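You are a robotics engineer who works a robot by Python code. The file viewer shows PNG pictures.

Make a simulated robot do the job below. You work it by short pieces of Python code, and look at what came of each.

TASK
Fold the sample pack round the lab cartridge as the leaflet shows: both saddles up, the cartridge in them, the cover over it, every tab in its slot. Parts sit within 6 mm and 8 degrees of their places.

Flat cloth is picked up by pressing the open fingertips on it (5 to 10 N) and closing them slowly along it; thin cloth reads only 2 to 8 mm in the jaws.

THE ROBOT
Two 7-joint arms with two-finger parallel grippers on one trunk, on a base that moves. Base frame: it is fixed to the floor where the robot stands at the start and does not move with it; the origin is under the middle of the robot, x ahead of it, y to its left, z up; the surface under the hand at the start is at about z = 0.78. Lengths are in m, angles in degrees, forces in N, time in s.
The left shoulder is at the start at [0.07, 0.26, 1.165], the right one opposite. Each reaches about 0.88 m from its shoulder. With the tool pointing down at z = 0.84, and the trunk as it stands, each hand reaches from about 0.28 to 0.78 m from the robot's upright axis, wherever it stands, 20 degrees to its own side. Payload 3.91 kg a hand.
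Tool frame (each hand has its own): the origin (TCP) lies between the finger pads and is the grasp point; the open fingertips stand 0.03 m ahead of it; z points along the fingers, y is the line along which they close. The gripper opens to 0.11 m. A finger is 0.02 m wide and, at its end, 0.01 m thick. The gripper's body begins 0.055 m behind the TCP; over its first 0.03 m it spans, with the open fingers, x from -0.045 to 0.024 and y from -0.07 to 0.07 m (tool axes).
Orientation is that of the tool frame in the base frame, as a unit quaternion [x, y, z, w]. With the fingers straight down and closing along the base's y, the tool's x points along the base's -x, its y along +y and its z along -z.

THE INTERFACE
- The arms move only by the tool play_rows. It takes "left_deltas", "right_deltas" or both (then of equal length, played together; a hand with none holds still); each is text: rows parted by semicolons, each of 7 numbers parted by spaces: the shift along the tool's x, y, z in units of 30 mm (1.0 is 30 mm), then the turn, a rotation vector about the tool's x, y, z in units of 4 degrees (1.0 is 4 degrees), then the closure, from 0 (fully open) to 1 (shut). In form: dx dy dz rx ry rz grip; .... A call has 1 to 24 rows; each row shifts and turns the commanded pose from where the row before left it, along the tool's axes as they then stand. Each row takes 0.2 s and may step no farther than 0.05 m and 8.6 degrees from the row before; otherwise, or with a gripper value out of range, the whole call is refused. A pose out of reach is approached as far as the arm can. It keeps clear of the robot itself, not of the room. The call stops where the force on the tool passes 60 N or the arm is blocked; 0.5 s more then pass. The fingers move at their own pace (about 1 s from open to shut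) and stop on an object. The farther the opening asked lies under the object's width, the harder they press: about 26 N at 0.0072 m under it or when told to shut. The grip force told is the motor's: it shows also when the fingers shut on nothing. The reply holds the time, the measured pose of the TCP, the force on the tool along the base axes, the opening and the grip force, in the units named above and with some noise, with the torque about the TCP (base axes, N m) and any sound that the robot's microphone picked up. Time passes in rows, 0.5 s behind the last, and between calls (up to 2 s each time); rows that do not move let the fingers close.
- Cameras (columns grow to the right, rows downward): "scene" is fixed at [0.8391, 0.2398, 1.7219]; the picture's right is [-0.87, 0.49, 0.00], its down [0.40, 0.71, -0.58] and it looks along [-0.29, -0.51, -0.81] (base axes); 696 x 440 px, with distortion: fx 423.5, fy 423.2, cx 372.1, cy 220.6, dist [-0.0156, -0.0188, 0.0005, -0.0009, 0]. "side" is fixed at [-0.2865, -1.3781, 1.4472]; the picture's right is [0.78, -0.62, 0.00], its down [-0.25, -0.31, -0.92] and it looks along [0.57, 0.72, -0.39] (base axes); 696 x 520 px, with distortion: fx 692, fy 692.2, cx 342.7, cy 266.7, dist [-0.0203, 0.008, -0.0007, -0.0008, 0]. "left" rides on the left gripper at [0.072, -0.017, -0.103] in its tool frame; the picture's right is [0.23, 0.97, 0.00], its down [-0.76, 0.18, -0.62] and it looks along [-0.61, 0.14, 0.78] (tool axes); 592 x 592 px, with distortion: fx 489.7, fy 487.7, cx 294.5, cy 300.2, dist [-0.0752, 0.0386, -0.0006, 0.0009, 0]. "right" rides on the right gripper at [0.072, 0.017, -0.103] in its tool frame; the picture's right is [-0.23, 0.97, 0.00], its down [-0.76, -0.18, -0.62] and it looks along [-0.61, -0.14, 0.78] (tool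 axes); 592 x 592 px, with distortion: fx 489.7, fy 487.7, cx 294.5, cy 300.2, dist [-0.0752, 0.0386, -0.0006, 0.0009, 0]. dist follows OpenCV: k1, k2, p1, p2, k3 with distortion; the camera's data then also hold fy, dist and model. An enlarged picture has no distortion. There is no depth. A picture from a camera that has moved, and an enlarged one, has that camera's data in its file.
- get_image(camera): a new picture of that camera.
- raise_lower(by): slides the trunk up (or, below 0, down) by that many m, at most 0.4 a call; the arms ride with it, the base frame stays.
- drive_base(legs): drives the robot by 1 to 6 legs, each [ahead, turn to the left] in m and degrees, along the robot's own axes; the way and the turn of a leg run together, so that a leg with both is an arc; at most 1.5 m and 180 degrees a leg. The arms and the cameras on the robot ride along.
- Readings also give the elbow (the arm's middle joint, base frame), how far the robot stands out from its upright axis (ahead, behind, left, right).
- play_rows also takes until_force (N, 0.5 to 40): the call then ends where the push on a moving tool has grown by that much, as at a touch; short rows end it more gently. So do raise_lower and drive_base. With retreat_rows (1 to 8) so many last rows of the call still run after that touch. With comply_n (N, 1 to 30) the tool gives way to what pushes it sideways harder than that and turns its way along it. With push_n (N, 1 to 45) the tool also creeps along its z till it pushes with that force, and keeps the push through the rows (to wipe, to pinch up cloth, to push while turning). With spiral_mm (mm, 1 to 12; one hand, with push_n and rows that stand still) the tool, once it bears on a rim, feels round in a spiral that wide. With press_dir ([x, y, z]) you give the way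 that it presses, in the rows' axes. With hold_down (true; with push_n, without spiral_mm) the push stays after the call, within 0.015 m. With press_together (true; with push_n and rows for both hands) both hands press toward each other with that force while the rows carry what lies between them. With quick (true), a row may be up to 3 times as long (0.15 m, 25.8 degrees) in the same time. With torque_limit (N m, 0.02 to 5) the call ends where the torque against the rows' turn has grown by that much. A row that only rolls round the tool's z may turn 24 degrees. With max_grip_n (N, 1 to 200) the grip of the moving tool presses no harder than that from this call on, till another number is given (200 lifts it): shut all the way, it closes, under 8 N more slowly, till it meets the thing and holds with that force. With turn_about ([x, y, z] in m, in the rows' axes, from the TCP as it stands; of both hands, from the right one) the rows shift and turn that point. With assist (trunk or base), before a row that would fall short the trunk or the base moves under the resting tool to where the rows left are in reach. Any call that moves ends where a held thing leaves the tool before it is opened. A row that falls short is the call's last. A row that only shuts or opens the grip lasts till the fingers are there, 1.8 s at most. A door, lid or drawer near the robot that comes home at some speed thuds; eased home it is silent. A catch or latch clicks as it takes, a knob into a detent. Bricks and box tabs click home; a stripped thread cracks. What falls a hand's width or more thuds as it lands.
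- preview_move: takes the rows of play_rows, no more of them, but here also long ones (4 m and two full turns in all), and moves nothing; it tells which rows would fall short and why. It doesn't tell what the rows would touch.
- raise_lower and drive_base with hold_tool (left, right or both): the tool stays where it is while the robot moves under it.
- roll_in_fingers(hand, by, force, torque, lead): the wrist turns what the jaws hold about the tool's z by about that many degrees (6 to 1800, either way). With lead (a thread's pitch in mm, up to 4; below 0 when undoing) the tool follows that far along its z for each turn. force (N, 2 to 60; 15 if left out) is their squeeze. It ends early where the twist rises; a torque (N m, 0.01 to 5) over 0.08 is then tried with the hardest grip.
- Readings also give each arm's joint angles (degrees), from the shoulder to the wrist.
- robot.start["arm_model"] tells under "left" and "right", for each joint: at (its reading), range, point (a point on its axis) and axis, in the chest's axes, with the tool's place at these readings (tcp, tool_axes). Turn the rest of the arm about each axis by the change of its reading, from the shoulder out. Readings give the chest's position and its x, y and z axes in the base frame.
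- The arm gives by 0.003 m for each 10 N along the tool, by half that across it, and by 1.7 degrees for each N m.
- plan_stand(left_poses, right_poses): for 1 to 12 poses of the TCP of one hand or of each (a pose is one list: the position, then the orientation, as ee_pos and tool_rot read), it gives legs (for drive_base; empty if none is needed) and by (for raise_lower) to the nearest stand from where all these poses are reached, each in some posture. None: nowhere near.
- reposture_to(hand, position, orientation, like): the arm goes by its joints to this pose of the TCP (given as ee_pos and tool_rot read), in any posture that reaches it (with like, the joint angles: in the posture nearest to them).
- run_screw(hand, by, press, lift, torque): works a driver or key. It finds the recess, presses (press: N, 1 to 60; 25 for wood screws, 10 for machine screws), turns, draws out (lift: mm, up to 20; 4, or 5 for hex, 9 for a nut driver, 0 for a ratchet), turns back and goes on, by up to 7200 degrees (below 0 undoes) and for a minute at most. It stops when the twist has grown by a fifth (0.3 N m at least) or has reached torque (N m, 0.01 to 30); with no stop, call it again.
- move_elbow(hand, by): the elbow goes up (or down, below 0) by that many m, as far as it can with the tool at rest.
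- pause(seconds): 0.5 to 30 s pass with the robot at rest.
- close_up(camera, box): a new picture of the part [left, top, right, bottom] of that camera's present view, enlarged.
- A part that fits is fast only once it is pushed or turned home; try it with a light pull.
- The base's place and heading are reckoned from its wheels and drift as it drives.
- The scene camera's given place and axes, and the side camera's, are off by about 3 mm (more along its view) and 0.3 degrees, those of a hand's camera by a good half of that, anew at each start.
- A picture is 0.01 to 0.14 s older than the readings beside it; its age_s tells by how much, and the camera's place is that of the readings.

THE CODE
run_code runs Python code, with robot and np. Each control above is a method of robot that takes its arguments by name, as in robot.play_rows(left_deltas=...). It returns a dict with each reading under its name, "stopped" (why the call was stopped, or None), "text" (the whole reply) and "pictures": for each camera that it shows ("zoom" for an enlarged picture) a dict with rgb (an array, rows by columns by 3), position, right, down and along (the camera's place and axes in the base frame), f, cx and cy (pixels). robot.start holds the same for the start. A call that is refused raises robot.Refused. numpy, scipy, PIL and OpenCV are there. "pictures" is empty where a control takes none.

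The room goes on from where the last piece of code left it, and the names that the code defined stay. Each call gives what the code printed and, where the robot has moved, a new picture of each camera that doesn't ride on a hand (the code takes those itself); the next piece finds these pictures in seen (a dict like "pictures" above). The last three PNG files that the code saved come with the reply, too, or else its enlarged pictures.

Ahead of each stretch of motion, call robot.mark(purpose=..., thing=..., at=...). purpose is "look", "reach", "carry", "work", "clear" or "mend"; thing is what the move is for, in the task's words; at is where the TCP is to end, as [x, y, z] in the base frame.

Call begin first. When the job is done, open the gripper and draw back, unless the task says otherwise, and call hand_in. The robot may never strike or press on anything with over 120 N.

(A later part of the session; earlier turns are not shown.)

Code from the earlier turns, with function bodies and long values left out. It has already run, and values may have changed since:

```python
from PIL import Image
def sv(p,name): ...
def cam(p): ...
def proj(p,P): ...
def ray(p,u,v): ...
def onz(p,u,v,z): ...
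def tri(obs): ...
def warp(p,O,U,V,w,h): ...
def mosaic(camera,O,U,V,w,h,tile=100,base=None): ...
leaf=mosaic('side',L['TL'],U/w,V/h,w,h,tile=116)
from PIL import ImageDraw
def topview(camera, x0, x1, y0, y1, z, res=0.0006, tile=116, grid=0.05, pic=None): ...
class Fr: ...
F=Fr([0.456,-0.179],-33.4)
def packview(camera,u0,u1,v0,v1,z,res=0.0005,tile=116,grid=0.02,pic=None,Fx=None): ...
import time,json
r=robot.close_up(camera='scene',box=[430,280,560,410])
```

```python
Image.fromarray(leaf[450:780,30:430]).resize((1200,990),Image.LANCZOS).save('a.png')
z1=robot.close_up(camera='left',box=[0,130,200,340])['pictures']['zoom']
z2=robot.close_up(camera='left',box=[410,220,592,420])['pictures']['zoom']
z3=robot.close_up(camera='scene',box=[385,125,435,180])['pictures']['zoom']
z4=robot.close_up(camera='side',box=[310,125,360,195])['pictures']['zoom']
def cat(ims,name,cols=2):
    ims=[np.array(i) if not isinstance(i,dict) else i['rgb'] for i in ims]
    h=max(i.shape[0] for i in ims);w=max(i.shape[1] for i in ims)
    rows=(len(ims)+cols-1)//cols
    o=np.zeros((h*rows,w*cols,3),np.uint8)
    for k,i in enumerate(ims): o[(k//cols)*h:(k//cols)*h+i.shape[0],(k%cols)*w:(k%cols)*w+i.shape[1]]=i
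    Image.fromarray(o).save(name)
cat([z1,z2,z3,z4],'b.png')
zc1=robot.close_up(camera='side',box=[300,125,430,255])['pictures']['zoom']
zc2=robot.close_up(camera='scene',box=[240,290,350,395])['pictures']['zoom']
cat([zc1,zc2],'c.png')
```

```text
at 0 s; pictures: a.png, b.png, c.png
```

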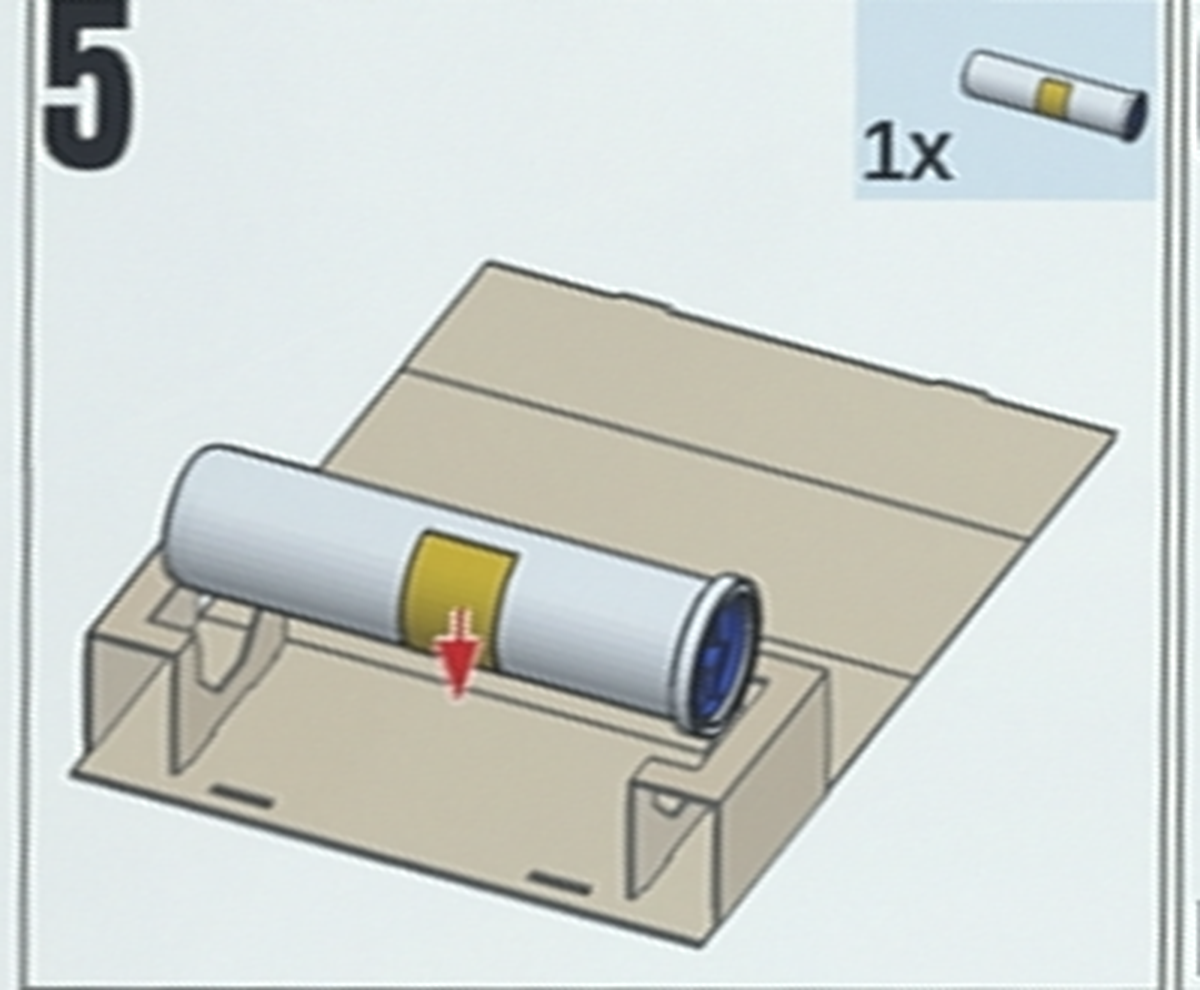

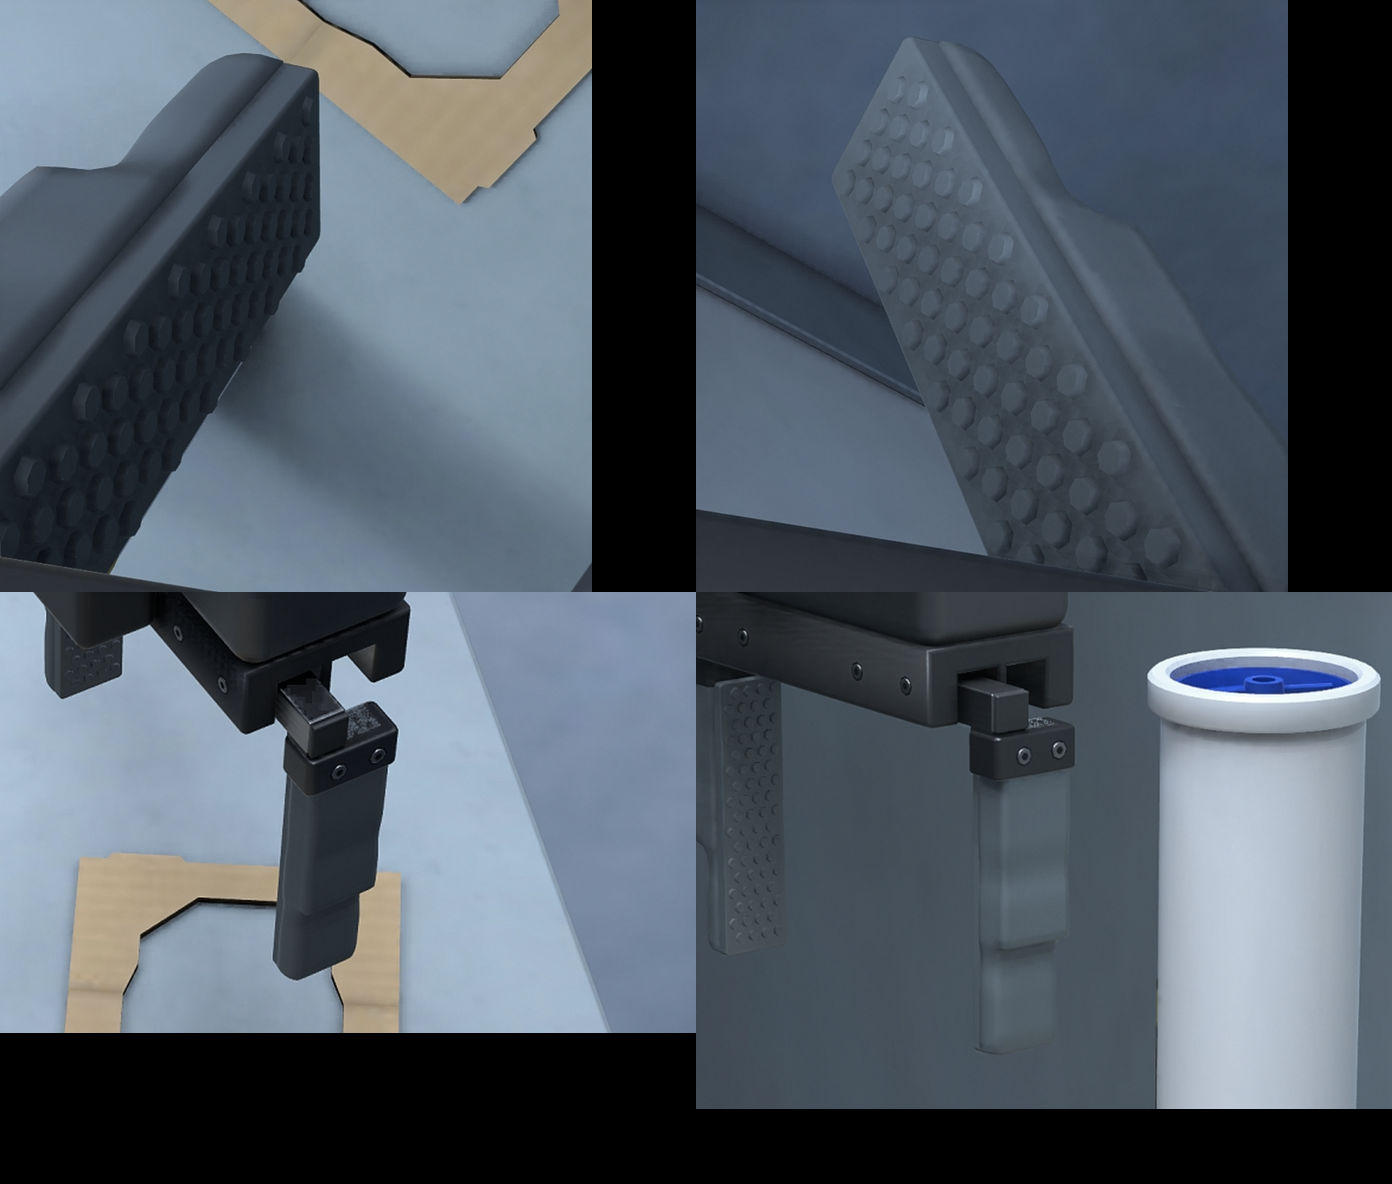

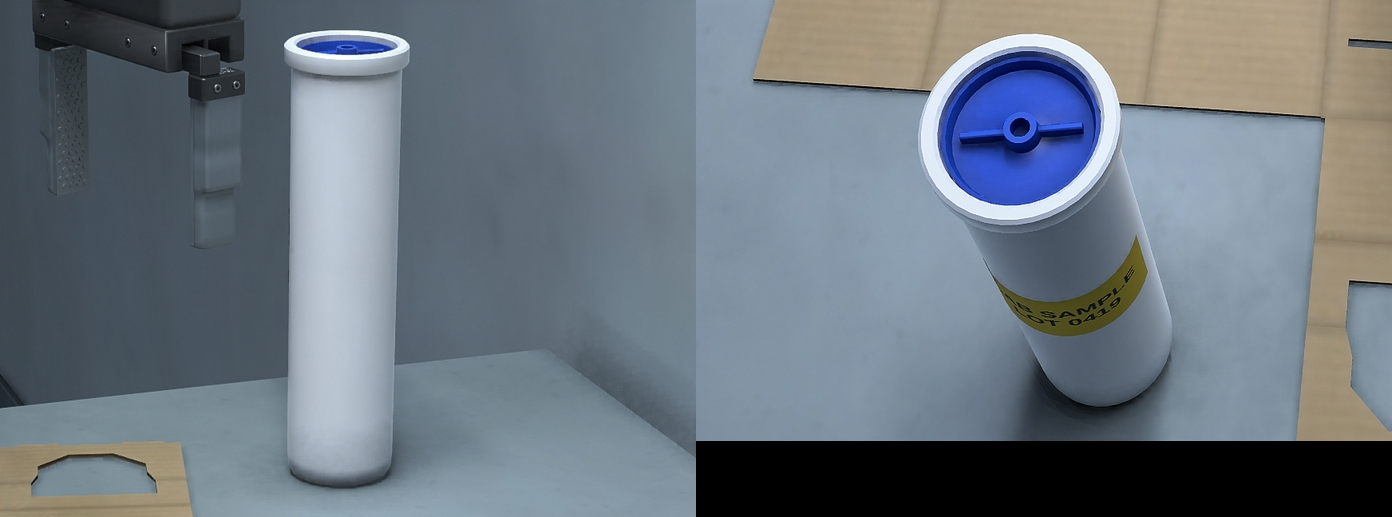

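```python
from scipy.spatial.transform import Rotation as Rot, Slerp
from scipy.optimize import least_squares
AM=robot.start['arm_model']
def rod(a,t):
    K=np.array([[0,-a[2],a[1]],[a[2],0,-a[0]],[-a[1],a[0],0]])
    return np.eye(3)+np.sin(t)*K+(1-np.cos(t))*K@K
def fk(h,q,full=False):
    m=AM[h];R=np.eye(3);p=np.zeros(3);pts=[];axs=[]
    for i in range(7):
        a=np.array(m['axis'][i]);a=a/np.linalg.norm(a);c=np.array(m['point'][i])
        pts.append(R@c+p);axs.append(R@a)
        Ri=rod(a,np.radians(q[i]-m['at'][i]))
        p=p+R@(c-Ri@c);R=R@Ri
    T=R@np.array(m['tcp'])+p;Rt=R@np.array(m['tool_axes']).T
    return (T,Rt,np.array(pts),np.array(axs)) if full else (T,Rt)
def ik(h,P,R,q0,it=60,marg=1.0):
    lo,hi=np.array(AM[h]['range']).T; lo=lo+marg;hi=hi-marg
    q=np.clip(np.array(q0,float),lo,hi)
    for k in range(it):
        T,Rt,pts,axs=fk(h,q,True)
        e=np.r_[P-T,0.2*Rot.from_matrix(R@Rt.T).as_rotvec()]
        if np.linalg.norm(e)<2e-4 and k>3: break
        J=np.vstack([np.cross(axs,T-pts).T,0.2*axs.T])
        free=np.ones(7,bool)
        mid=(lo+hi)/2;x=(q-mid)/((hi-lo)/2)
        g=-0.05*x**5
        for _ in range(3):
            Jf=J*free
            Ji=Jf.T@np.linalg.inv(Jf@Jf.T+1e-4*np.eye(6))
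            dq=Ji@e+(np.eye(7)-Ji@Jf)@(g*free)*(k<it-15)
            bad=((q<=lo+1e-6)&(dq<0))|((q>=hi-1e-6)&(dq>0))
            if not (bad&free).any(): break
            free&=~bad
        dq*=min(1,0.3/max(np.abs(dq).max(),1e-9))
        q=np.clip(q+np.degrees(dq),lo,hi)
    T,Rt=fk(h,q)
    return q,np.linalg.norm(P-T),np.degrees(Rot.from_matrix(R@Rt.T).magnitude())
for h in ('left','right'):
    T,Rt,pts,axs=fk(h,[0]*7,True);print(h,np.round(pts,3),np.round(axs,2),np.round(T,3),np.round(Rt,2))
top,e=tri([(zc1,347,45),(zc2,1020-696,127)]);print(top,F.l(top),e)
for z in (0.79,): print(F.l(onz(zc1,340,470,z)))
```

```text
left [[ 0.07   0.188  0.   ]
 [ 0.07   0.26   0.   ]
 [ 0.07   0.26  -0.113]
 [ 0.101  0.26  -0.378]
 [ 0.07   0.26  -0.61 ]
 [ 0.07   0.26  -0.688]
 [ 0.07   0.26  -0.743]] [[ 0. -1.  0.]
 [ 1.  0.  0.]
 [-0.  0.  1.]
 [ 0. -1.  0.]
 [ 1.  0.  0.]
 [ 0. -1.  0.]
 [-0.  0.  1.]] [ 0.07   0.26  -0.878] [[-1. -0.  0.]
 [-0.  1. -0.]
 [-0. -0. -1.]]
right [[ 0.07  -0.188  0.   ]
 [ 0.07  -0.26   0.   ]
 [ 0.07  -0.26  -0.113]
 [ 0.101 -0.26  -0.378]
 [ 0.07  -0.26  -0.61 ]
 [ 0.07  -0.26  -0.688]
 [ 0.07  -0.26  -0.743]] [[ 0. -1.  0.]
 [-1. -0. -0.]
 [ 0. -0. -1.]
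 [ 0. -1.  0.]
 [-1.  0. -0.]
 [ 0. -1.  0.]
 [ 0. -0. -1.]] [ 0.07  -0.26  -0.878] [[-1.  0.  0.]
 [ 0.  1. -0.]
 [-0. -0. -1.]]
[ 0.82719787 -0.06694912  1.06437338] [-0.29788271  0.2482119   1.06437338] [array([-7. ,  1.8]), array([-11.7,  -2.5])]
[-0.26961974  0.24814607  0.79      ]
at 0 s; pictures: none, as the robot has not moved
```

```python
ZT=0.780
U_=np.array([1.,0,0]);V_=np.array([0,1.,0]);Z_=np.array([0,0,1.])
def nrm(a): a=np.array(a,float);return a/np.linalg.norm(a)
def frame(z,x):
    z=nrm(z);x=np.array(x,float);x=nrm(x-z*(x@z));return np.stack([x,np.cross(z,x),z],1)
SA,SB,SC,SU=0.0695,0.046,0.0683,0.168
def tdir(s,A): A=np.radians(A);return s*np.cos(A)*U_+np.sin(A)*Z_
def ndir(s,A): A=np.radians(A);return -s*np.sin(A)*U_+np.cos(A)*Z_
def sad(s,th,g):
    A=np.cumsum(th);return s*SU*U_+(ZT+0.0015)*Z_+SA*tdir(s,A[0])+SB*tdir(s,A[1])+g*tdir(s,A[2]),A[2]
def poseA(s,th,cs,g=0.015,v=0.029):
    p,A=sad(s,(th,0,0),g);R=frame(-ndir(s,A),cs*tdir(s,A));tip=p+v*V_-0.0015*ndir(s,A)
    return tip-0.03*R[:,2],R
def poseB(s,th,phi,cs,g=0.022,v=0.030):
    p,A=sad(s,th,g);t=tdir(s,A);f=np.radians(phi)
    R=frame(np.cos(f)*V_+np.sin(f)*t,cs*t)
    return p+v*V_-0.02*R[:,2],R
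def interp(a,b,n):
    sl=Slerp([0,1],Rot.from_matrix([a[1],b[1]]))
    return [(a[0]+(b[0]-a[0])*k/n,sl(k/n).as_matrix()) for k in range(1,n+1)]
def chest(st):
    u,v,hd,z=st;a=np.radians(90+hd)
    return np.array([u,v,z]),np.array([[np.cos(a),-np.sin(a),0],[np.sin(a),np.cos(a),0],[0,0,1]])
def track(h,path,st,q0):
    c,Rc=chest(st);q=q0;out=[]
    for P,R in path:
        q,e,a=ik(h,Rc.T@(P-c),Rc.T@R,q,it=40);out.append(np.r_[q,e*1000,a])
    return np.array(out)
def saddlepath(s,cs):
    p=[poseA(s,t,cs) for t in np.arange(0,66,13)]
    b0=poseB(s,(50,0,0),-30,cs)
    p+=interp(p[-1],b0,6)
    for th in [(70,0,0),(90,0,0)]+[(90,78*k/8,102*k/8) for k in range(1,9)]+[(90,90,90)]:
        A=sum(th);p.append(poseB(s,th,-30*np.sin(np.radians(A)),cs))
    return p
np.set_printoptions(linewidth=200,suppress=True,precision=4)
for st in [(0.102,-0.479,33.4,1.164),(0.0,-0.45,10,1.164)]:
  for h,s in (('right',1),('left',-1)):
    for cs in (1,-1):
        c,Rc=chest(st);T,Rt=fk(h,AM[h]['at']);p=saddlepath(s,cs)
        o=track(h,interp((c+Rc@T,Rc@Rt),p[0],8)+p,st,AM[h]['at'])
        print(st,h,cs,'maxerr',o[:,7:].max(0).round(1));print(o[[8,13,19,21,25,30]].round(0))
```

```text
(0.102, -0.479, 33.4, 1.164) right 1 maxerr [75.9 26.4]
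[[  99.   75. -124.  131.  -68.  -15.   85.    0.    0.]
 [ 108.    7. -146.  116.  -83.   31.  118.   17.    7.]
 [  64.   66. -116.  143.  -83. -114.   59.   63.    1.]
 [  90.   43. -146.  143.   23. -114.  -55.   70.    1.]
 [  11.   32.  -25.  143.  -83. -114. -136.   42.   20.]
 [  81.   39. -146.  143.  -32. -114. -171.   32.   22.]]
(0.102, -0.479, 33.4, 1.164) right -1 maxerr [89.6 53. ]
[[  58.  -17.  125.  142.  -83. -114.   73.   22.   14.]
 [  21.  -22.   62.  143.  -83. -114.  108.   90.   53.]
 [   2.   60.  -29.  143.  -57. -101.  171.   77.   20.]
 [  90.   43. -146.  143.   23. -114.  125.   70.    1.]
 [  11.   32.  -25.  143.  -83. -114.   44.   42.   20.]
 [  -1.   12.   -6.  142.  -83. -114.  -64.    4.    2.]]
(0.102, -0.479, 33.4, 1.164) left 1 maxerr [47.5 25.9]
[[  94.  -11. -139.   48.  -51.   35.   36.    0.    0.]
 [ 104.  -22. -127.   75.  -83.  -11.   55.   46.   26.]
 [  96.   21. -143.  100.   28.  -21.  -39.    0.    0.]
 [ 106.    3. -131.  113.  -18.  -54.  -34.    0.    0.]
 [  88.  -22. -143.   97.  -81. -100.  -48.    0.    0.]
 [ 103.  -22. -146.  106.  -35.  -64. -171.   15.    8.]]
(0.102, -0.479, 33.4, 1.164) left -1 maxerr [47.5 15.9]
[[  82.  -17.  -95.    7.  -81.    1.  171.    1.    0.]
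 [  64.  -22.  -86.   45.   13. -114.   99.   44.    3.]
 [  30.    5.  -10.   97.  -65.  -35.   83.    0.    0.]
 [  34.    3.  -38.  112.  -41.  -71.   59.    0.    0.]
 [  92.  -22. -146.  101.  -59.  -99.  115.    6.    1.]
 [  99.  -11. -143.  104.  -11.  -60.  -28.    0.    0.]]
(0.0, -0.45, 10, 1.164) right 1 maxerr [40.1 17.8]
[[  98.   55. -123.  118.  -64.   -8.   70.    0.    0.]
 [ 110.  -10. -146.  109.  -83.   26.  105.   13.    8.]
 [  89.   43. -146.  143.  -83. -114.   70.   19.    2.]
 [  72.   42. -112.  143.    0. -112.  -69.   35.    4.]
 [  27.   31.  -51.  143.  -83. -114. -130.   22.   15.]
 [  89.   23. -146.  136.  -41.  -98. -171.   25.   15.]]
(0.0, -0.45, 10, 1.164) right -1 maxerr [127.7  43. ]
[[   2.    3.   15.  124.    5. -114.   80.   45.   13.]
 [  27.   49.  -55.  128.    6. -114.  124.  128.   43.]
 [ -28.   52.   -2.  143.   -0.  -42.   92.    2.    0.]
 [  -6.  -22.  -13.  143.   55.  -53.  -64.   41.    7.]
 [ -12.    8.  -44.  132.   56.  -14. -114.    0.    0.]
 [ -13.  -22.   17.  141.  -32.  -66. -171.   19.   12.]]
(0.0, -0.45, 10, 1.164) left 1 maxerr [30.4 16.5]
[[  99.   23. -125.   98.  -57.    4.   64.    0.    0.]
 [ 111.  -22. -140.   92.  -83.   19.   85.   30.   16.]
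 [  96.   12. -146.  135.  -83. -102.   80.   12.    5.]
 [  94.   15. -140.  136.   47.  -96.  -92.    0.    0.]
 [  90.   -5. -146.  121.   -8. -114. -117.   11.    5.]
 [  74.   10. -108.  119.  -83.  -84. -171.   17.    8.]]
(0.0, -0.45, 10, 1.164) left -1 maxerr [198.3  68.2]
[[  75.   -7. -146.    3.  -83.   63.  171.   94.   21.]
 [  74.  -22.  -37.    3.  -83. -114.  171.  124.   22.]
 [  87.  -22. -144.    3.  -83.   51.  134.  188.   68.]
 [  87.  -22.  -42.    3.  -83.  -69.  108.  178.   55.]
 [  90.   -5. -146.  121.   -8. -114.   63.   11.    5.]
 [  61.   20.  -98.  123.  -31.  -95.  -57.    0.    0.]]
at 0 s; pictures: none, as the robot has not moved
```

```python
def box(x0,x1,y0,y1,z0,z1): return np.array([[x,y,z] for x in (x0,x1) for y in (y0,y1) for z in (z0,z1)])
BE=[(0,1),(0,2),(0,4),(1,3),(1,5),(2,3),(2,6),(3,7),(4,5),(4,6),(5,7),(6,7)]
def handboxes(h,w=0.11):
    sg=1 if h=='right' else -1
    al=np.array([-0.61,-0.14*sg,0.78]);rt=np.array([-0.23*sg,0.97,0]);dn=np.array([-0.76,-0.18*sg,-0.62])
    cb=np.array([0.072,0.017*sg,-0.103])+box(-0.016,0.016,-0.016,0.016,-0.028,0.0)@np.stack([rt,dn,al])
    B=[box(-0.022,0.022,-0.068,0.068,-0.078,-0.055),box(-0.026,0.026,-0.058,0.058,-0.11,-0.078),box(-0.052,-0.02,-0.02,0.02,-0.11,-0.07),box(-0.036,0.036,-0.036,0.036,-0.135,-0.11),box(-0.04,0.04,-0.045,0.045,-0.23,-0.15),cb]
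    for k in (1,-1):
        B+= [box(-0.01,0.01,k*w/2,k*(w/2+0.01),0.005,0.03),box(-0.012,0.012,k*w/2,k*(w/2+0.015),-0.055,0.005)]
    return B
def drawhand(pic,h,P,R,w=0.11):
    I=Image.fromarray(pic['rgb']);d=ImageDraw.Draw(I)
    for b in handboxes(h,w):
        q=proj(pic,P+b@R.T)
        for i,j in BE: d.line([*q[i],*q[j]],fill=(255,255,0))
    return I
st0=robot.start
def pose(r,h): return np.array(r[h+'_ee_pos']),Rot.from_quat(r[h+'_tool_rot']).as_matrix()
za=robot.close_up(camera='side',box=[250,35,380,195])['pictures']['zoom']
zb=robot.close_up(camera='scene',box=[350,40,460,180])['pictures']['zoom']
zc=robot.close_up(camera='scene',box=[420,250,570,410])['pictures']['zoom']
cat([drawhand(za,'right',*pose(st0,'right')),za,drawhand(zb,'right',*pose(st0,'right')),zb,drawhand(zc,'left',*pose(st0,'left')),zc],'a.png')
def saddlepathB(s,cs):
    p=[]
    for th in [(60,0,0),(75,0,0),(90,0,0)]+[(90,78*k/8,102*k/8) for k in range(1,9)]+[(90,90,90)]:
        A=sum(th);p.append(poseB(s,th,-20*np.sin(np.radians(A)),cs))
    return p
t0=time.time()
for v in (-0.45,-0.55,-0.65):
  for z in (1.164,1.36):
    for u in (0.0,0.1):
      st=(u,v,0,z);p=saddlepathB(1,-1)[::-1]
      o=track('right',p,st,[10,40,-40,110,0,0,-120])
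      print(st,o[:,7:].max(0).round(1),o[0,:7].round(0),o[6,:7].round(0),o[-1,:7].round(0))
print(time.time()-t0)
```

```text
(0.0, -0.45, 0, 1.164) [26.3 12.2] [  30.   28.  -94.  123.   83.  -45. -171.] [   5.    5.  -63.  127.   78.  -19. -100.] [-11.  19. -11. 141.   3. -52.  45.]
(0.1, -0.45, 0, 1.164) [34.9 15.4] [  30.   13.  -94.  111.   83.  -45. -171.] [   4.   -9.  -65.  114.   77.  -12. -101.] [  2.  10. -49. 139.  62. -49.  -2.]
(0.0, -0.45, 0, 1.36) [0. 0.] [  -5.    8.  -48.   89.   46.  -14. -171.] [-13.  -4. -32.  91.  39.  10. -71.] [-19.  13. -12. 108.   4. -13.  40.]
(0.1, -0.45, 0, 1.36) [0.1 0. ] [   1.   -2.  -60.   76.   57.  -14. -170.] [ -8. -13. -42.  78.  49.  14. -71.] [-16.   4. -23. 106.  15. -14.  28.]
(0.0, -0.55, 0, 1.164) [5.7 2.4] [  40.   22.  -91.  109.   83.  -59. -171.] [ 22.   9. -64. 111.  79. -32. -84.] [ 14.  37. -38. 126.  20. -51.  61.]
(0.1, -0.55, 0, 1.164) [12.   4.6] [  41.    7.  -92.   97.   83.  -60. -171.] [ 21.  -6. -65.  98.  79. -25. -86.] [ 11.  11. -37. 123.  35. -53.  25.]
(0.0, -0.55, 0, 1.36) [0.1 0. ] [   8.    6.  -47.   75.   40.  -17. -163.] [ -1.  -9. -23.  79.  31.   8. -71.] [ -5.   1.   4.  95. -13. -16.  32.]
(0.1, -0.55, 0, 1.36) [0.1 0. ] [  12.   -7.  -51.   62.   46.  -14. -165.] [  3. -20. -27.  66.  37.  16. -73.] [ -4.  -7.  -8.  94.   1. -15.  24.]
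(0.0, -0.65, 0, 1.164) [0.1 0. ] [  28.   12.  -52.   94.   42.  -50. -166.] [ 17.  -9. -27.  96.  39. -23. -83.] [ 19. -13.  22. 107. -30. -50.  29.]
(0.1, -0.65, 0, 1.164) [0.1 0. ] [  33.   -0.  -61.   82.   53.  -49. -170.] [ 22. -17. -37.  83.  50. -17. -83.] [ 16. -12.  -5. 105.   3. -47.  19.]
(0.0, -0.65, 0, 1.36) [0.1 0. ] [  23.    2.  -47.   54.   32.  -14. -152.] [ 15. -14. -13.  59.  24.  13. -71.] [ 13.  -8.  19.  77. -22. -16.  18.]
(0.1, -0.65, 0, 1.36) [0.1 0. ] [  28.  -13.  -49.   34.   38.   -9. -151.] [ 24. -22. -24.  37.  41.  20. -60.] [ 11. -10.  -0.  75.  -4. -13.  21.]
0.5750758647918701
at 0 s; pictures: a.png
```

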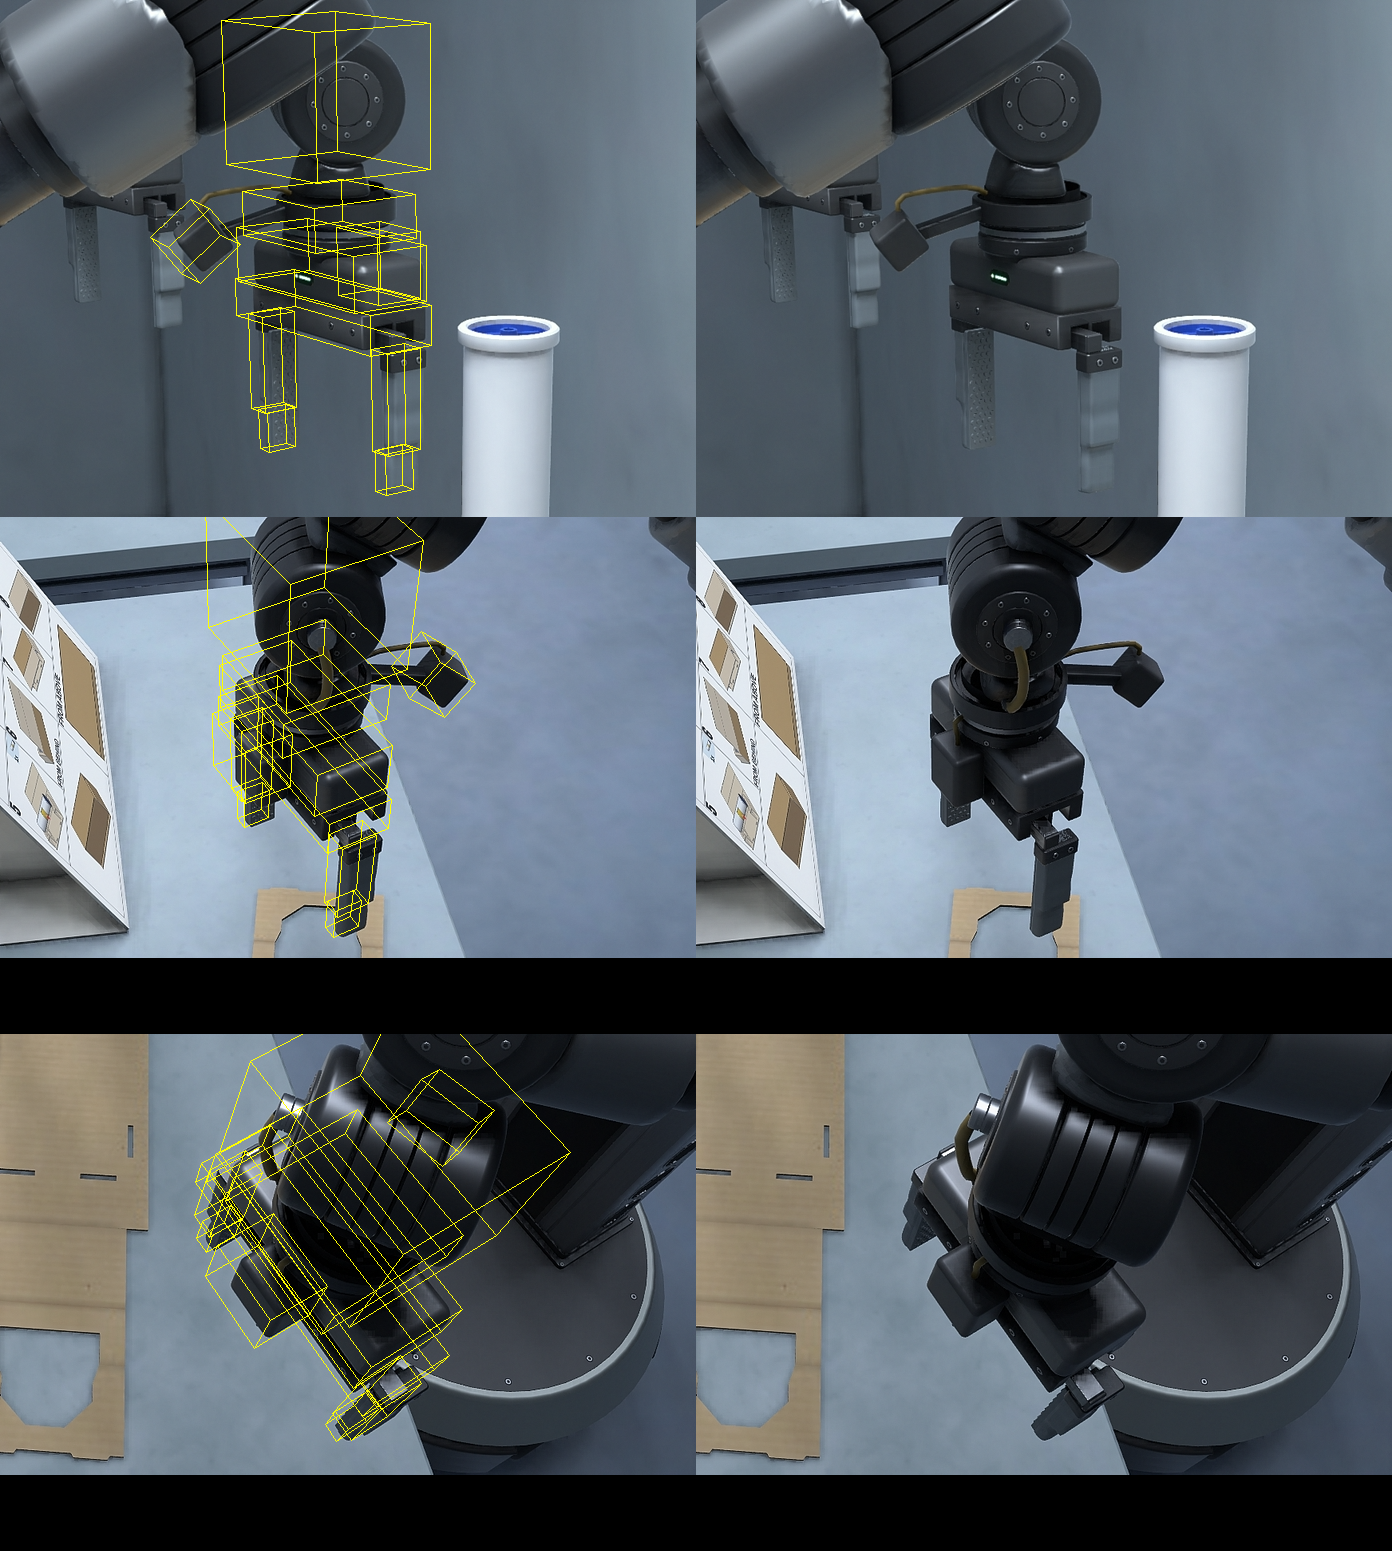

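```python
def rows_from(start,path,grip):
    P,R=start;out=[]
    g=np.broadcast_to(grip,(len(path),))
    for (P2,R2),gg in zip(path,g):
        d=R.T@(P2-P)/0.03; rv=np.degrees(Rot.from_matrix(R.T@R2).as_rotvec())/4
        out.append(' '.join('%.4f'%x for x in [*d,*rv,gg]));P,R=P2,R2
    return '; '.join(out)
last=robot.start
def hypo(h,path,st):
    c,Rc=chest(st);c0=np.array(last['chest position']);R0=np.array(last['chest axes']).T
    pw=[(c0+R0@(Rc.T@(P-c)),R0@Rc.T@R) for P,R in path]
    return robot.preview_move(**{h+'_deltas':rows_from(pose(last,h),pw,0)})
def poseE(s,th,cam=-1):
    p,A=sad(s,(th,0,0),0.059);R=frame(-ndir(s,A),cam*V_);tip=p+0.078*V_-0.0015*ndir(s,A)
    return tip-0.03*R[:,2],R
def full(s,lean=60,th0=50,ph0=-25,ph1=25):
    p=[poseE(s,t) for t in (0,lean/2,lean)]
    for th in [(th0,0,0),(90,0,0)]+[(90,78*k/6,102*k/6) for k in range(1,7)]+[(90,90,90)]:
        A=sum(th);p.append(poseB(s,th,(ph0 if A<180 else -ph1)*np.sin(np.radians(A)),-1))
    return p
r=hypo('right',full(1),(0,-0.55,0,1.36));print(r.keys());print(r['text'])
```

```text
dict_keys(['stopped', 'text', 'right hand would fall short', 'pictures'])
right hand would fall short: row 3, 4 (row 3: joint 3 at its end (1 is at the shoulder); short by 0.074 m and 24.0 degrees; another posture of the arm reaches the last pose; with assist the robot looks for a place from which the rows are in reach)
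at 0 s; pictures: scene, side
```

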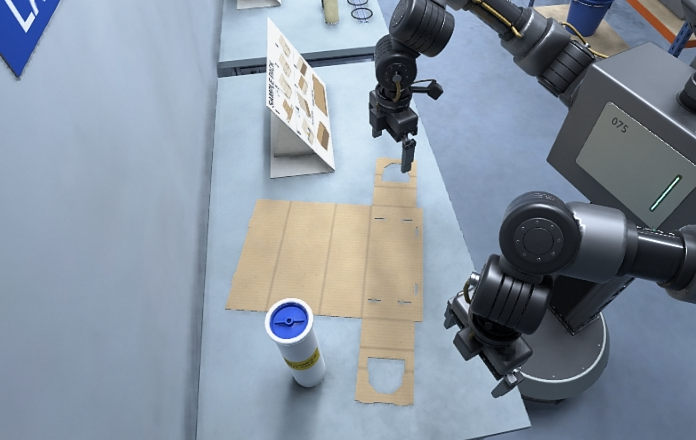

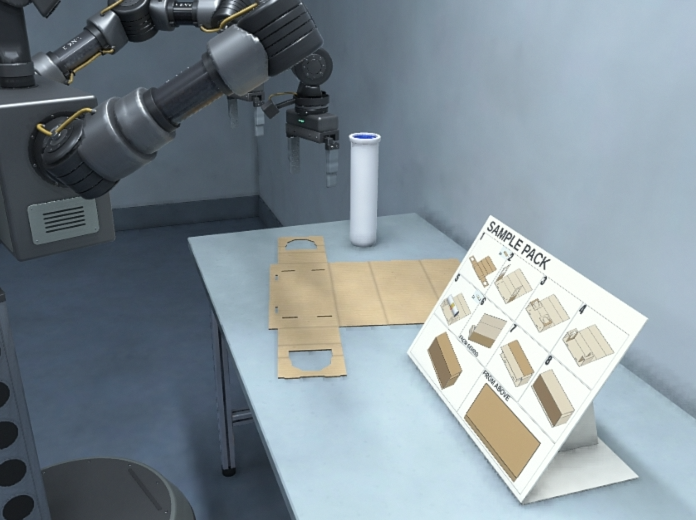

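```python
def ikm(h,P,R,q0,it=50):
    lo,hi=np.array(AM[h]['range']).T
    lo=lo.copy();lo[1]=-5
    q=np.array(q0,float)
    for k in range(it):
        T,Rt,pts,axs=fk(h,q,True)
        e=np.r_[P-T,0.2*Rot.from_matrix(R@Rt.T).as_rotvec()]
        J=np.vstack([np.cross(axs,T-pts).T,0.2*axs.T])
        Ji=J.T@np.linalg.inv(J@J.T+1e-5*np.eye(6))
        n=np.linalg.svd(J)[2][-1]
        s=10.
        wl=np.exp(np.minimum(-(q-lo)/s,8));wh=np.exp(np.minimum(-(hi-q)/s,8))
        g=((wh-wl)/s)@n+2e-5*(q[2])*n[2]*0.3;H=((wh+wl)/s**2)@(n*n)+6e-6*n[2]**2+1e-6
        step=np.clip(-g/H,-8,8)*(k<it-6)
        dq=np.degrees(Ji@e);dq*=min(1,15/max(np.abs(dq).max(),1e-9))
        q=q+dq+step*n
        if np.linalg.norm(e)<2e-4 and abs(step)<0.3: break
    T,Rt=fk(h,q)
    return q,np.linalg.norm(P-T),np.minimum(q-lo,hi-q)
def trackm(h,path,st,q0):
    c,Rc=chest(st);q=q0;out=[]
    for P,R in path:
        q,e,m=ikm(h,Rc.T@(P-c),Rc.T@R,q);out.append(np.r_[q,e*1000,m.min(),m.argmin()+1])
    return np.array(out)
def standafter(st,ahead,turn,z):
    u,v,hd,_=st
    for k in range(20):
        a=np.radians(90+hd+turn*(k+.5)/20);u+=ahead/20*np.cos(a);v+=ahead/20*np.sin(a)
    return (u,v,hd+turn,z)
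st_now=(0.102,-0.479,33.4,1.164)
for ahead in (0.08,0,-0.1):
  for turn in (-20,-33,-43):
    for z in (1.30,1.40):
        st=standafter(st_now,ahead,turn,z);txt=''
        for h,s in (('right',1),('left',-1)):
            o=trackm(h,full(s,ph1=35),st,[0,20,0,70,0,-60,0])
            txt+=' | %s err %.0f A %.0f(%d) B0 %.0f(%d) B %.0f(%d) end %.0f(%d)'%(h,o[:,7].max(),o[:3,8].min(),o[o[:3,8].argmin(),9],o[3,8],o[3,9],o[4:-1,8].min(),o[4+o[4:-1,8].argmin(),9],o[-1,8],o[-1,9])
        print(ahead,turn,np.round(st,2),txt)
```

```text
0.08 -20 [ 0.07 -0.41 13.4   1.3 ]  | right err 0 A -39(6) B0 -53(7) B -25(6) end 6(6) | left err 0 A -20(6) B0 32(4) B 14(7) end 16(7)
0.08 -20 [ 0.07 -0.41 13.4   1.4 ]  | right err 0 A -24(6) B0 -47(7) B -14(6) end 16(6) | left err 0 A -6(6) B0 42(2) B 14(2) end 27(2)
0.08 -33 [ 0.08 -0.4   0.4   1.3 ]  | right err 0 A -33(6) B0 -49(7) B -16(6) end 14(6) | left err 0 A -27(6) B0 27(4) B -3(7) end -0(7)
0.08 -33 [ 0.08 -0.4   0.4   1.4 ]  | right err 0 A -18(6) B0 -45(7) B -9(2) end 4(2) | left err 0 A -13(6) B0 47(2) B 17(2) end 25(7)
0.08 -43 [ 0.09 -0.4  -9.6   1.3 ]  | right err 0 A -26(6) B0 -46(7) B -10(6) end 6(2) | left err 0 A -30(6) B0 26(4) B -7(7) end -4(7)
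0.08 -43 [ 0.09 -0.4  -9.6   1.4 ]  | right err 0 A -84(3) B0 -45(3) B -21(3) end 7(2) | left err 0 A -16(6) B0 39(1) B 17(2) end 20(7)
0 -20 [ 0.1  -0.48 13.4   1.3 ]  | right err 0 A -30(6) B0 -48(7) B -13(6) end 18(6) | left err 0 A -7(6) B0 43(4) B 18(2) end 34(2)
0 -20 [ 0.1  -0.48 13.4   1.4 ]  | right err 0 A -15(6) B0 -41(3) B -6(3) end 16(2) | left err 14 A -3(4) B0 40(2) B 15(2) end 27(2)
0 -33 [ 0.1  -0.48  0.4   1.3 ]  | right err 0 A -21(6) B0 -43(7) B -4(6) end 13(2) | left err 0 A -16(6) B0 36(4) B 21(2) end 30(7)
0 -33 [ 0.1  -0.48  0.4   1.4 ]  | right err 0 A -5(2) B0 30(2) B -6(2) end 11(2) | left err 0 A -2(6) B0 47(2) B 19(2) end 37(2)
0 -43 [ 0.1  -0.48 -9.6   1.3 ]  | right err 0 A -13(2) B0 30(2) B -6(2) end 6(2) | left err 0 A -20(6) B0 33(4) B 15(4) end 18(7)
0 -43 [ 0.1  -0.48 -9.6   1.4 ]  | right err 21 A -19(2) B0 26(2) B -11(2) end 3(2) | left err 0 A -7(6) B0 48(1) B 20(2) end 34(5)
-0.1 -20 [ 0.14 -0.57 13.4   1.3 ]  | right err 0 A -12(6) B0 34(2) B -1(2) end 24(2) | left err 52 A -10(2) B0 -55(4) B -79(4) end -67(4)
-0.1 -20 [ 0.14 -0.57 13.4   1.4 ]  | right err 17 A -11(2) B0 -59(4) B -66(4) end -46(4) | left err 102 A -13(2) B0 -28(4) B -61(4) end -45(4)
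-0.1 -33 [ 0.13 -0.57  0.4   1.3 ]  | right err 24 A -13(2) B0 31(2) B -6(2) end 12(2) | left err 0 A 2(6) B0 51(4) B 25(2) end 44(2)
-0.1 -33 [ 0.13 -0.57  0.4   1.4 ]  | right err 60 A -14(2) B0 25(2) B -10(2) end 4(2) | left err 54 A 8(2) B0 44(2) B 21(2) end 36(2)
-0.1 -43 [ 0.12 -0.57 -9.6   1.3 ]  | right err 58 A -26(2) B0 -67(4) B -67(4) end -47(4) | left err 0 A -6(6) B0 46(4) B 26(2) end 41(4)
-0.1 -43 [ 0.12 -0.57 -9.6   1.4 ]  | right err 94 A -21(2) B0 18(2) B -21(2) end -7(2) | left err 19 A -6(4) B0 -46(4) B -76(4) end -66(4)
at 0 s; pictures: none, as the robot has not moved
```

```python
for st in [(0.102,-0.479,0,1.38),(0.102,-0.479,-8,1.38),(0.0,-0.5,0,1.38),(0.102,-0.479,0,1.42)]:
    print(st)
    for h,s in (('right',1),('left',-1)):
        p=[poseE(s,t) for t in (0,20,40,50,60)]+full(s,ph1=35)[3:]
        o=trackm(h,p,st,[0,20,0,70,0,-60,0]);print(o[[0,2,3,4,5,6,8,10,13]].round(0))
```

```text
(0.102, -0.479, 0, 1.38)
[[  34.   10.  -14.   50.  -63.  -72.   68.    0.   15.    2.]
 [  39.    4.  -54.   64.    5. -115.   33.    0.    0.    6.]
 [  43.   -1.  -62.   56.    4. -120.   37.    0.   -5.    6.]
 [  47.   -9.  -69.   43.    2. -121.   40.    0.   -6.    6.]
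 [   5.   26.  -60.   95.   41.  -15.   65.    0.   31.    2.]
 [   8.    7.  -64.   96.   64.  -36.    1.    0.   12.    2.]
 [   8.   -9.  -66.   63.   75.   -6.  -45.    0.   -4.    2.]
 [  12.    8.  -75.   73.   53.   -8.  -94.    0.   13.    2.]
 [  36.    6. -110.   76.   57.  -66. -124.    0.   11.    2.]]
[[  33.   21.    6.   41.  -49.  -72.   30.    0.   26.    2.]
 [  32.   24.  -43.   76.    8. -107.   17.    0.    8.    6.]
 [  38.   23.  -56.   74.    7. -114.   25.    0.    1.    6.]
 [  43.   20.  -67.   70.    5. -120.   32.    0.   -5.    6.]
 [  -5.   44.  -38.   92.   23.   -0.   82.    0.   49.    2.]
 [  -0.   34.  -48.  109.   39.  -36.   24.    0.   35.    4.]
 [  -3.   15.  -47.   90.   56.   -6.  -45.    0.   20.    2.]
 [   1.   30.  -54.   87.   36.    1.  -88.    0.   35.    2.]
 [  21.   34.  -83.   93.   46.  -46. -133.    0.   38.    5.]]
(0.102, -0.479, -8, 1.38)
[[  44.    3.  -30.   34.  -55.  -62.   64.    0.    8.    2.]
 [  43.   -7.  -60.   51.    9. -108.   28.    0.   -2.    2.]
 [  47.  -13.  -63.   40.   -4. -111.   41.    0.   -8.    2.]
 [  53.  -27.  -70.   13.   -4. -105.   44.    4.  -22.    2.]
 [  14.   23.  -70.   90.   40.  -17.   69.    0.   28.    2.]
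 [  17.    5.  -77.   90.   63.  -41.    9.    0.   10.    2.]
 [  13.  -13.  -76.   54.   74.  -10.  -39.    0.   -8.    2.]
 [  18.    3.  -85.   67.   52.  -10.  -88.    0.    8.    2.]
 [  35.    1. -106.   71.   47.  -61. -123.    0.    6.    2.]]
[[  23.   22.   25.   53.  -51.  -79.   27.    0.   27.    2.]
 [  22.   30.  -30.   84.    2. -110.   22.    0.    5.    6.]
 [  29.   31.  -44.   83.   -0. -117.   31.    0.   -2.    6.]
 [  34.   29.  -55.   80.   -3. -124.   38.    0.   -9.    6.]
 [ -17.   46.  -32.   95.   31.    1.   84.    0.   49.    1.]
 [ -12.   35.  -37.  113.   41.  -34.   22.    0.   31.    4.]
 [ -10.   15.  -38.   94.   57.   -4.  -46.    0.   20.    2.]
 [  -8.   32.  -44.   91.   38.    3.  -89.    0.   37.    2.]
 [  10.   38.  -72.   98.   51.  -44. -139.    0.   33.    5.]]
(0.0, -0.5, 0, 1.38)
[[  36.   16.   -7.   41.  -54.  -69.   48.    0.   21.    2.]
 [  38.   13.  -47.   67.    1. -110.   28.    0.    5.    6.]
 [  42.   10.  -58.   63.    1. -116.   34.    0.   -1.    6.]
 [  46.    5.  -66.   55.   -1. -120.   38.    0.   -5.    6.]
 [   3.   36.  -50.   93.   30.  -10.   75.    0.   41.    2.]
 [   8.   21.  -58.  103.   52.  -39.   13.    0.   26.    2.]
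 [   5.    3.  -57.   78.   65.   -7.  -47.    0.    8.    2.]
 [  10.   20.  -66.   81.   44.   -5.  -90.    0.   25.    2.]
 [  31.   21.  -96.   85.   51.  -56. -129.    0.   26.    2.]]
[[  36.   16.   -7.   41.  -54.  -69.   48.    0.   21.    2.]
 [  38.   13.  -47.   67.    2. -110.   28.    0.    5.    6.]
 [  42.   10.  -58.   63.    1. -116.   33.    0.   -1.    6.]
 [  46.    5.  -66.   55.   -0. -120.   38.    0.   -5.    6.]
 [   3.   36.  -50.   93.   30.  -10.   75.    0.   41.    2.]
 [   8.   21.  -58.  103.   52.  -39.   13.    0.   26.    2.]
 [   5.    3.  -57.   78.   65.   -7.  -47.    0.    8.    2.]
 [  10.   20.  -66.   81.   44.   -5.  -90.    0.   25.    2.]
 [  31.   21.  -96.   85.   51.  -56. -129.    0.   26.    2.]]
(0.102, -0.479, 0, 1.42)
[[  38.   11.  -30.   38.  -54.  -57.   68.    0.   16.    2.]
 [  38.    1.  -53.   56.    1. -108.   37.    0.    6.    2.]
 [  43.   -4.  -62.   46.    1. -112.   41.    0.    1.    2.]
 [  47.  -15.  -68.   26.   -0. -110.   44.    0.  -10.    2.]
 [   6.   24.  -62.   85.   42.   -9.   70.    0.   29.    2.]
 [  10.    8.  -69.   88.   62.  -34.   12.    0.   13.    2.]
 [  11.  -13.  -69.   46.   76.   -5.  -31.    0.   -8.    2.]
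 [  12.    4.  -76.   60.   54.   -2.  -86.    0.    9.    2.]
 [  32.    4. -106.   66.   50.  -59. -118.    0.    9.    2.]]
[[  34.   19.    5.   32.  -31.  -65.   14.    0.   24.    2.]
 [  31.   22.  -42.   68.   -0. -101.   25.    0.   14.    6.]
 [  36.   21.  -55.   67.    0. -108.   32.    0.    7.    6.]
 [  41.   17.  -66.   62.   -0. -114.   38.    0.    1.    6.]
 [  -3.   40.  -41.   83.   24.    6.   83.    0.   45.    2.]
 [   1.   33.  -50.  101.   39.  -30.   28.    0.   38.    2.]
 [  -1.   13.  -48.   79.   57.   -1.  -38.    0.   18.    2.]
 [   3.   26.  -55.   76.   37.    8.  -84.    0.   31.    2.]
 [  20.   31.  -82.   84.   43.  -40. -129.    0.   36.    2.]]
at 0 s; pictures: none, as the robot has not moved
```

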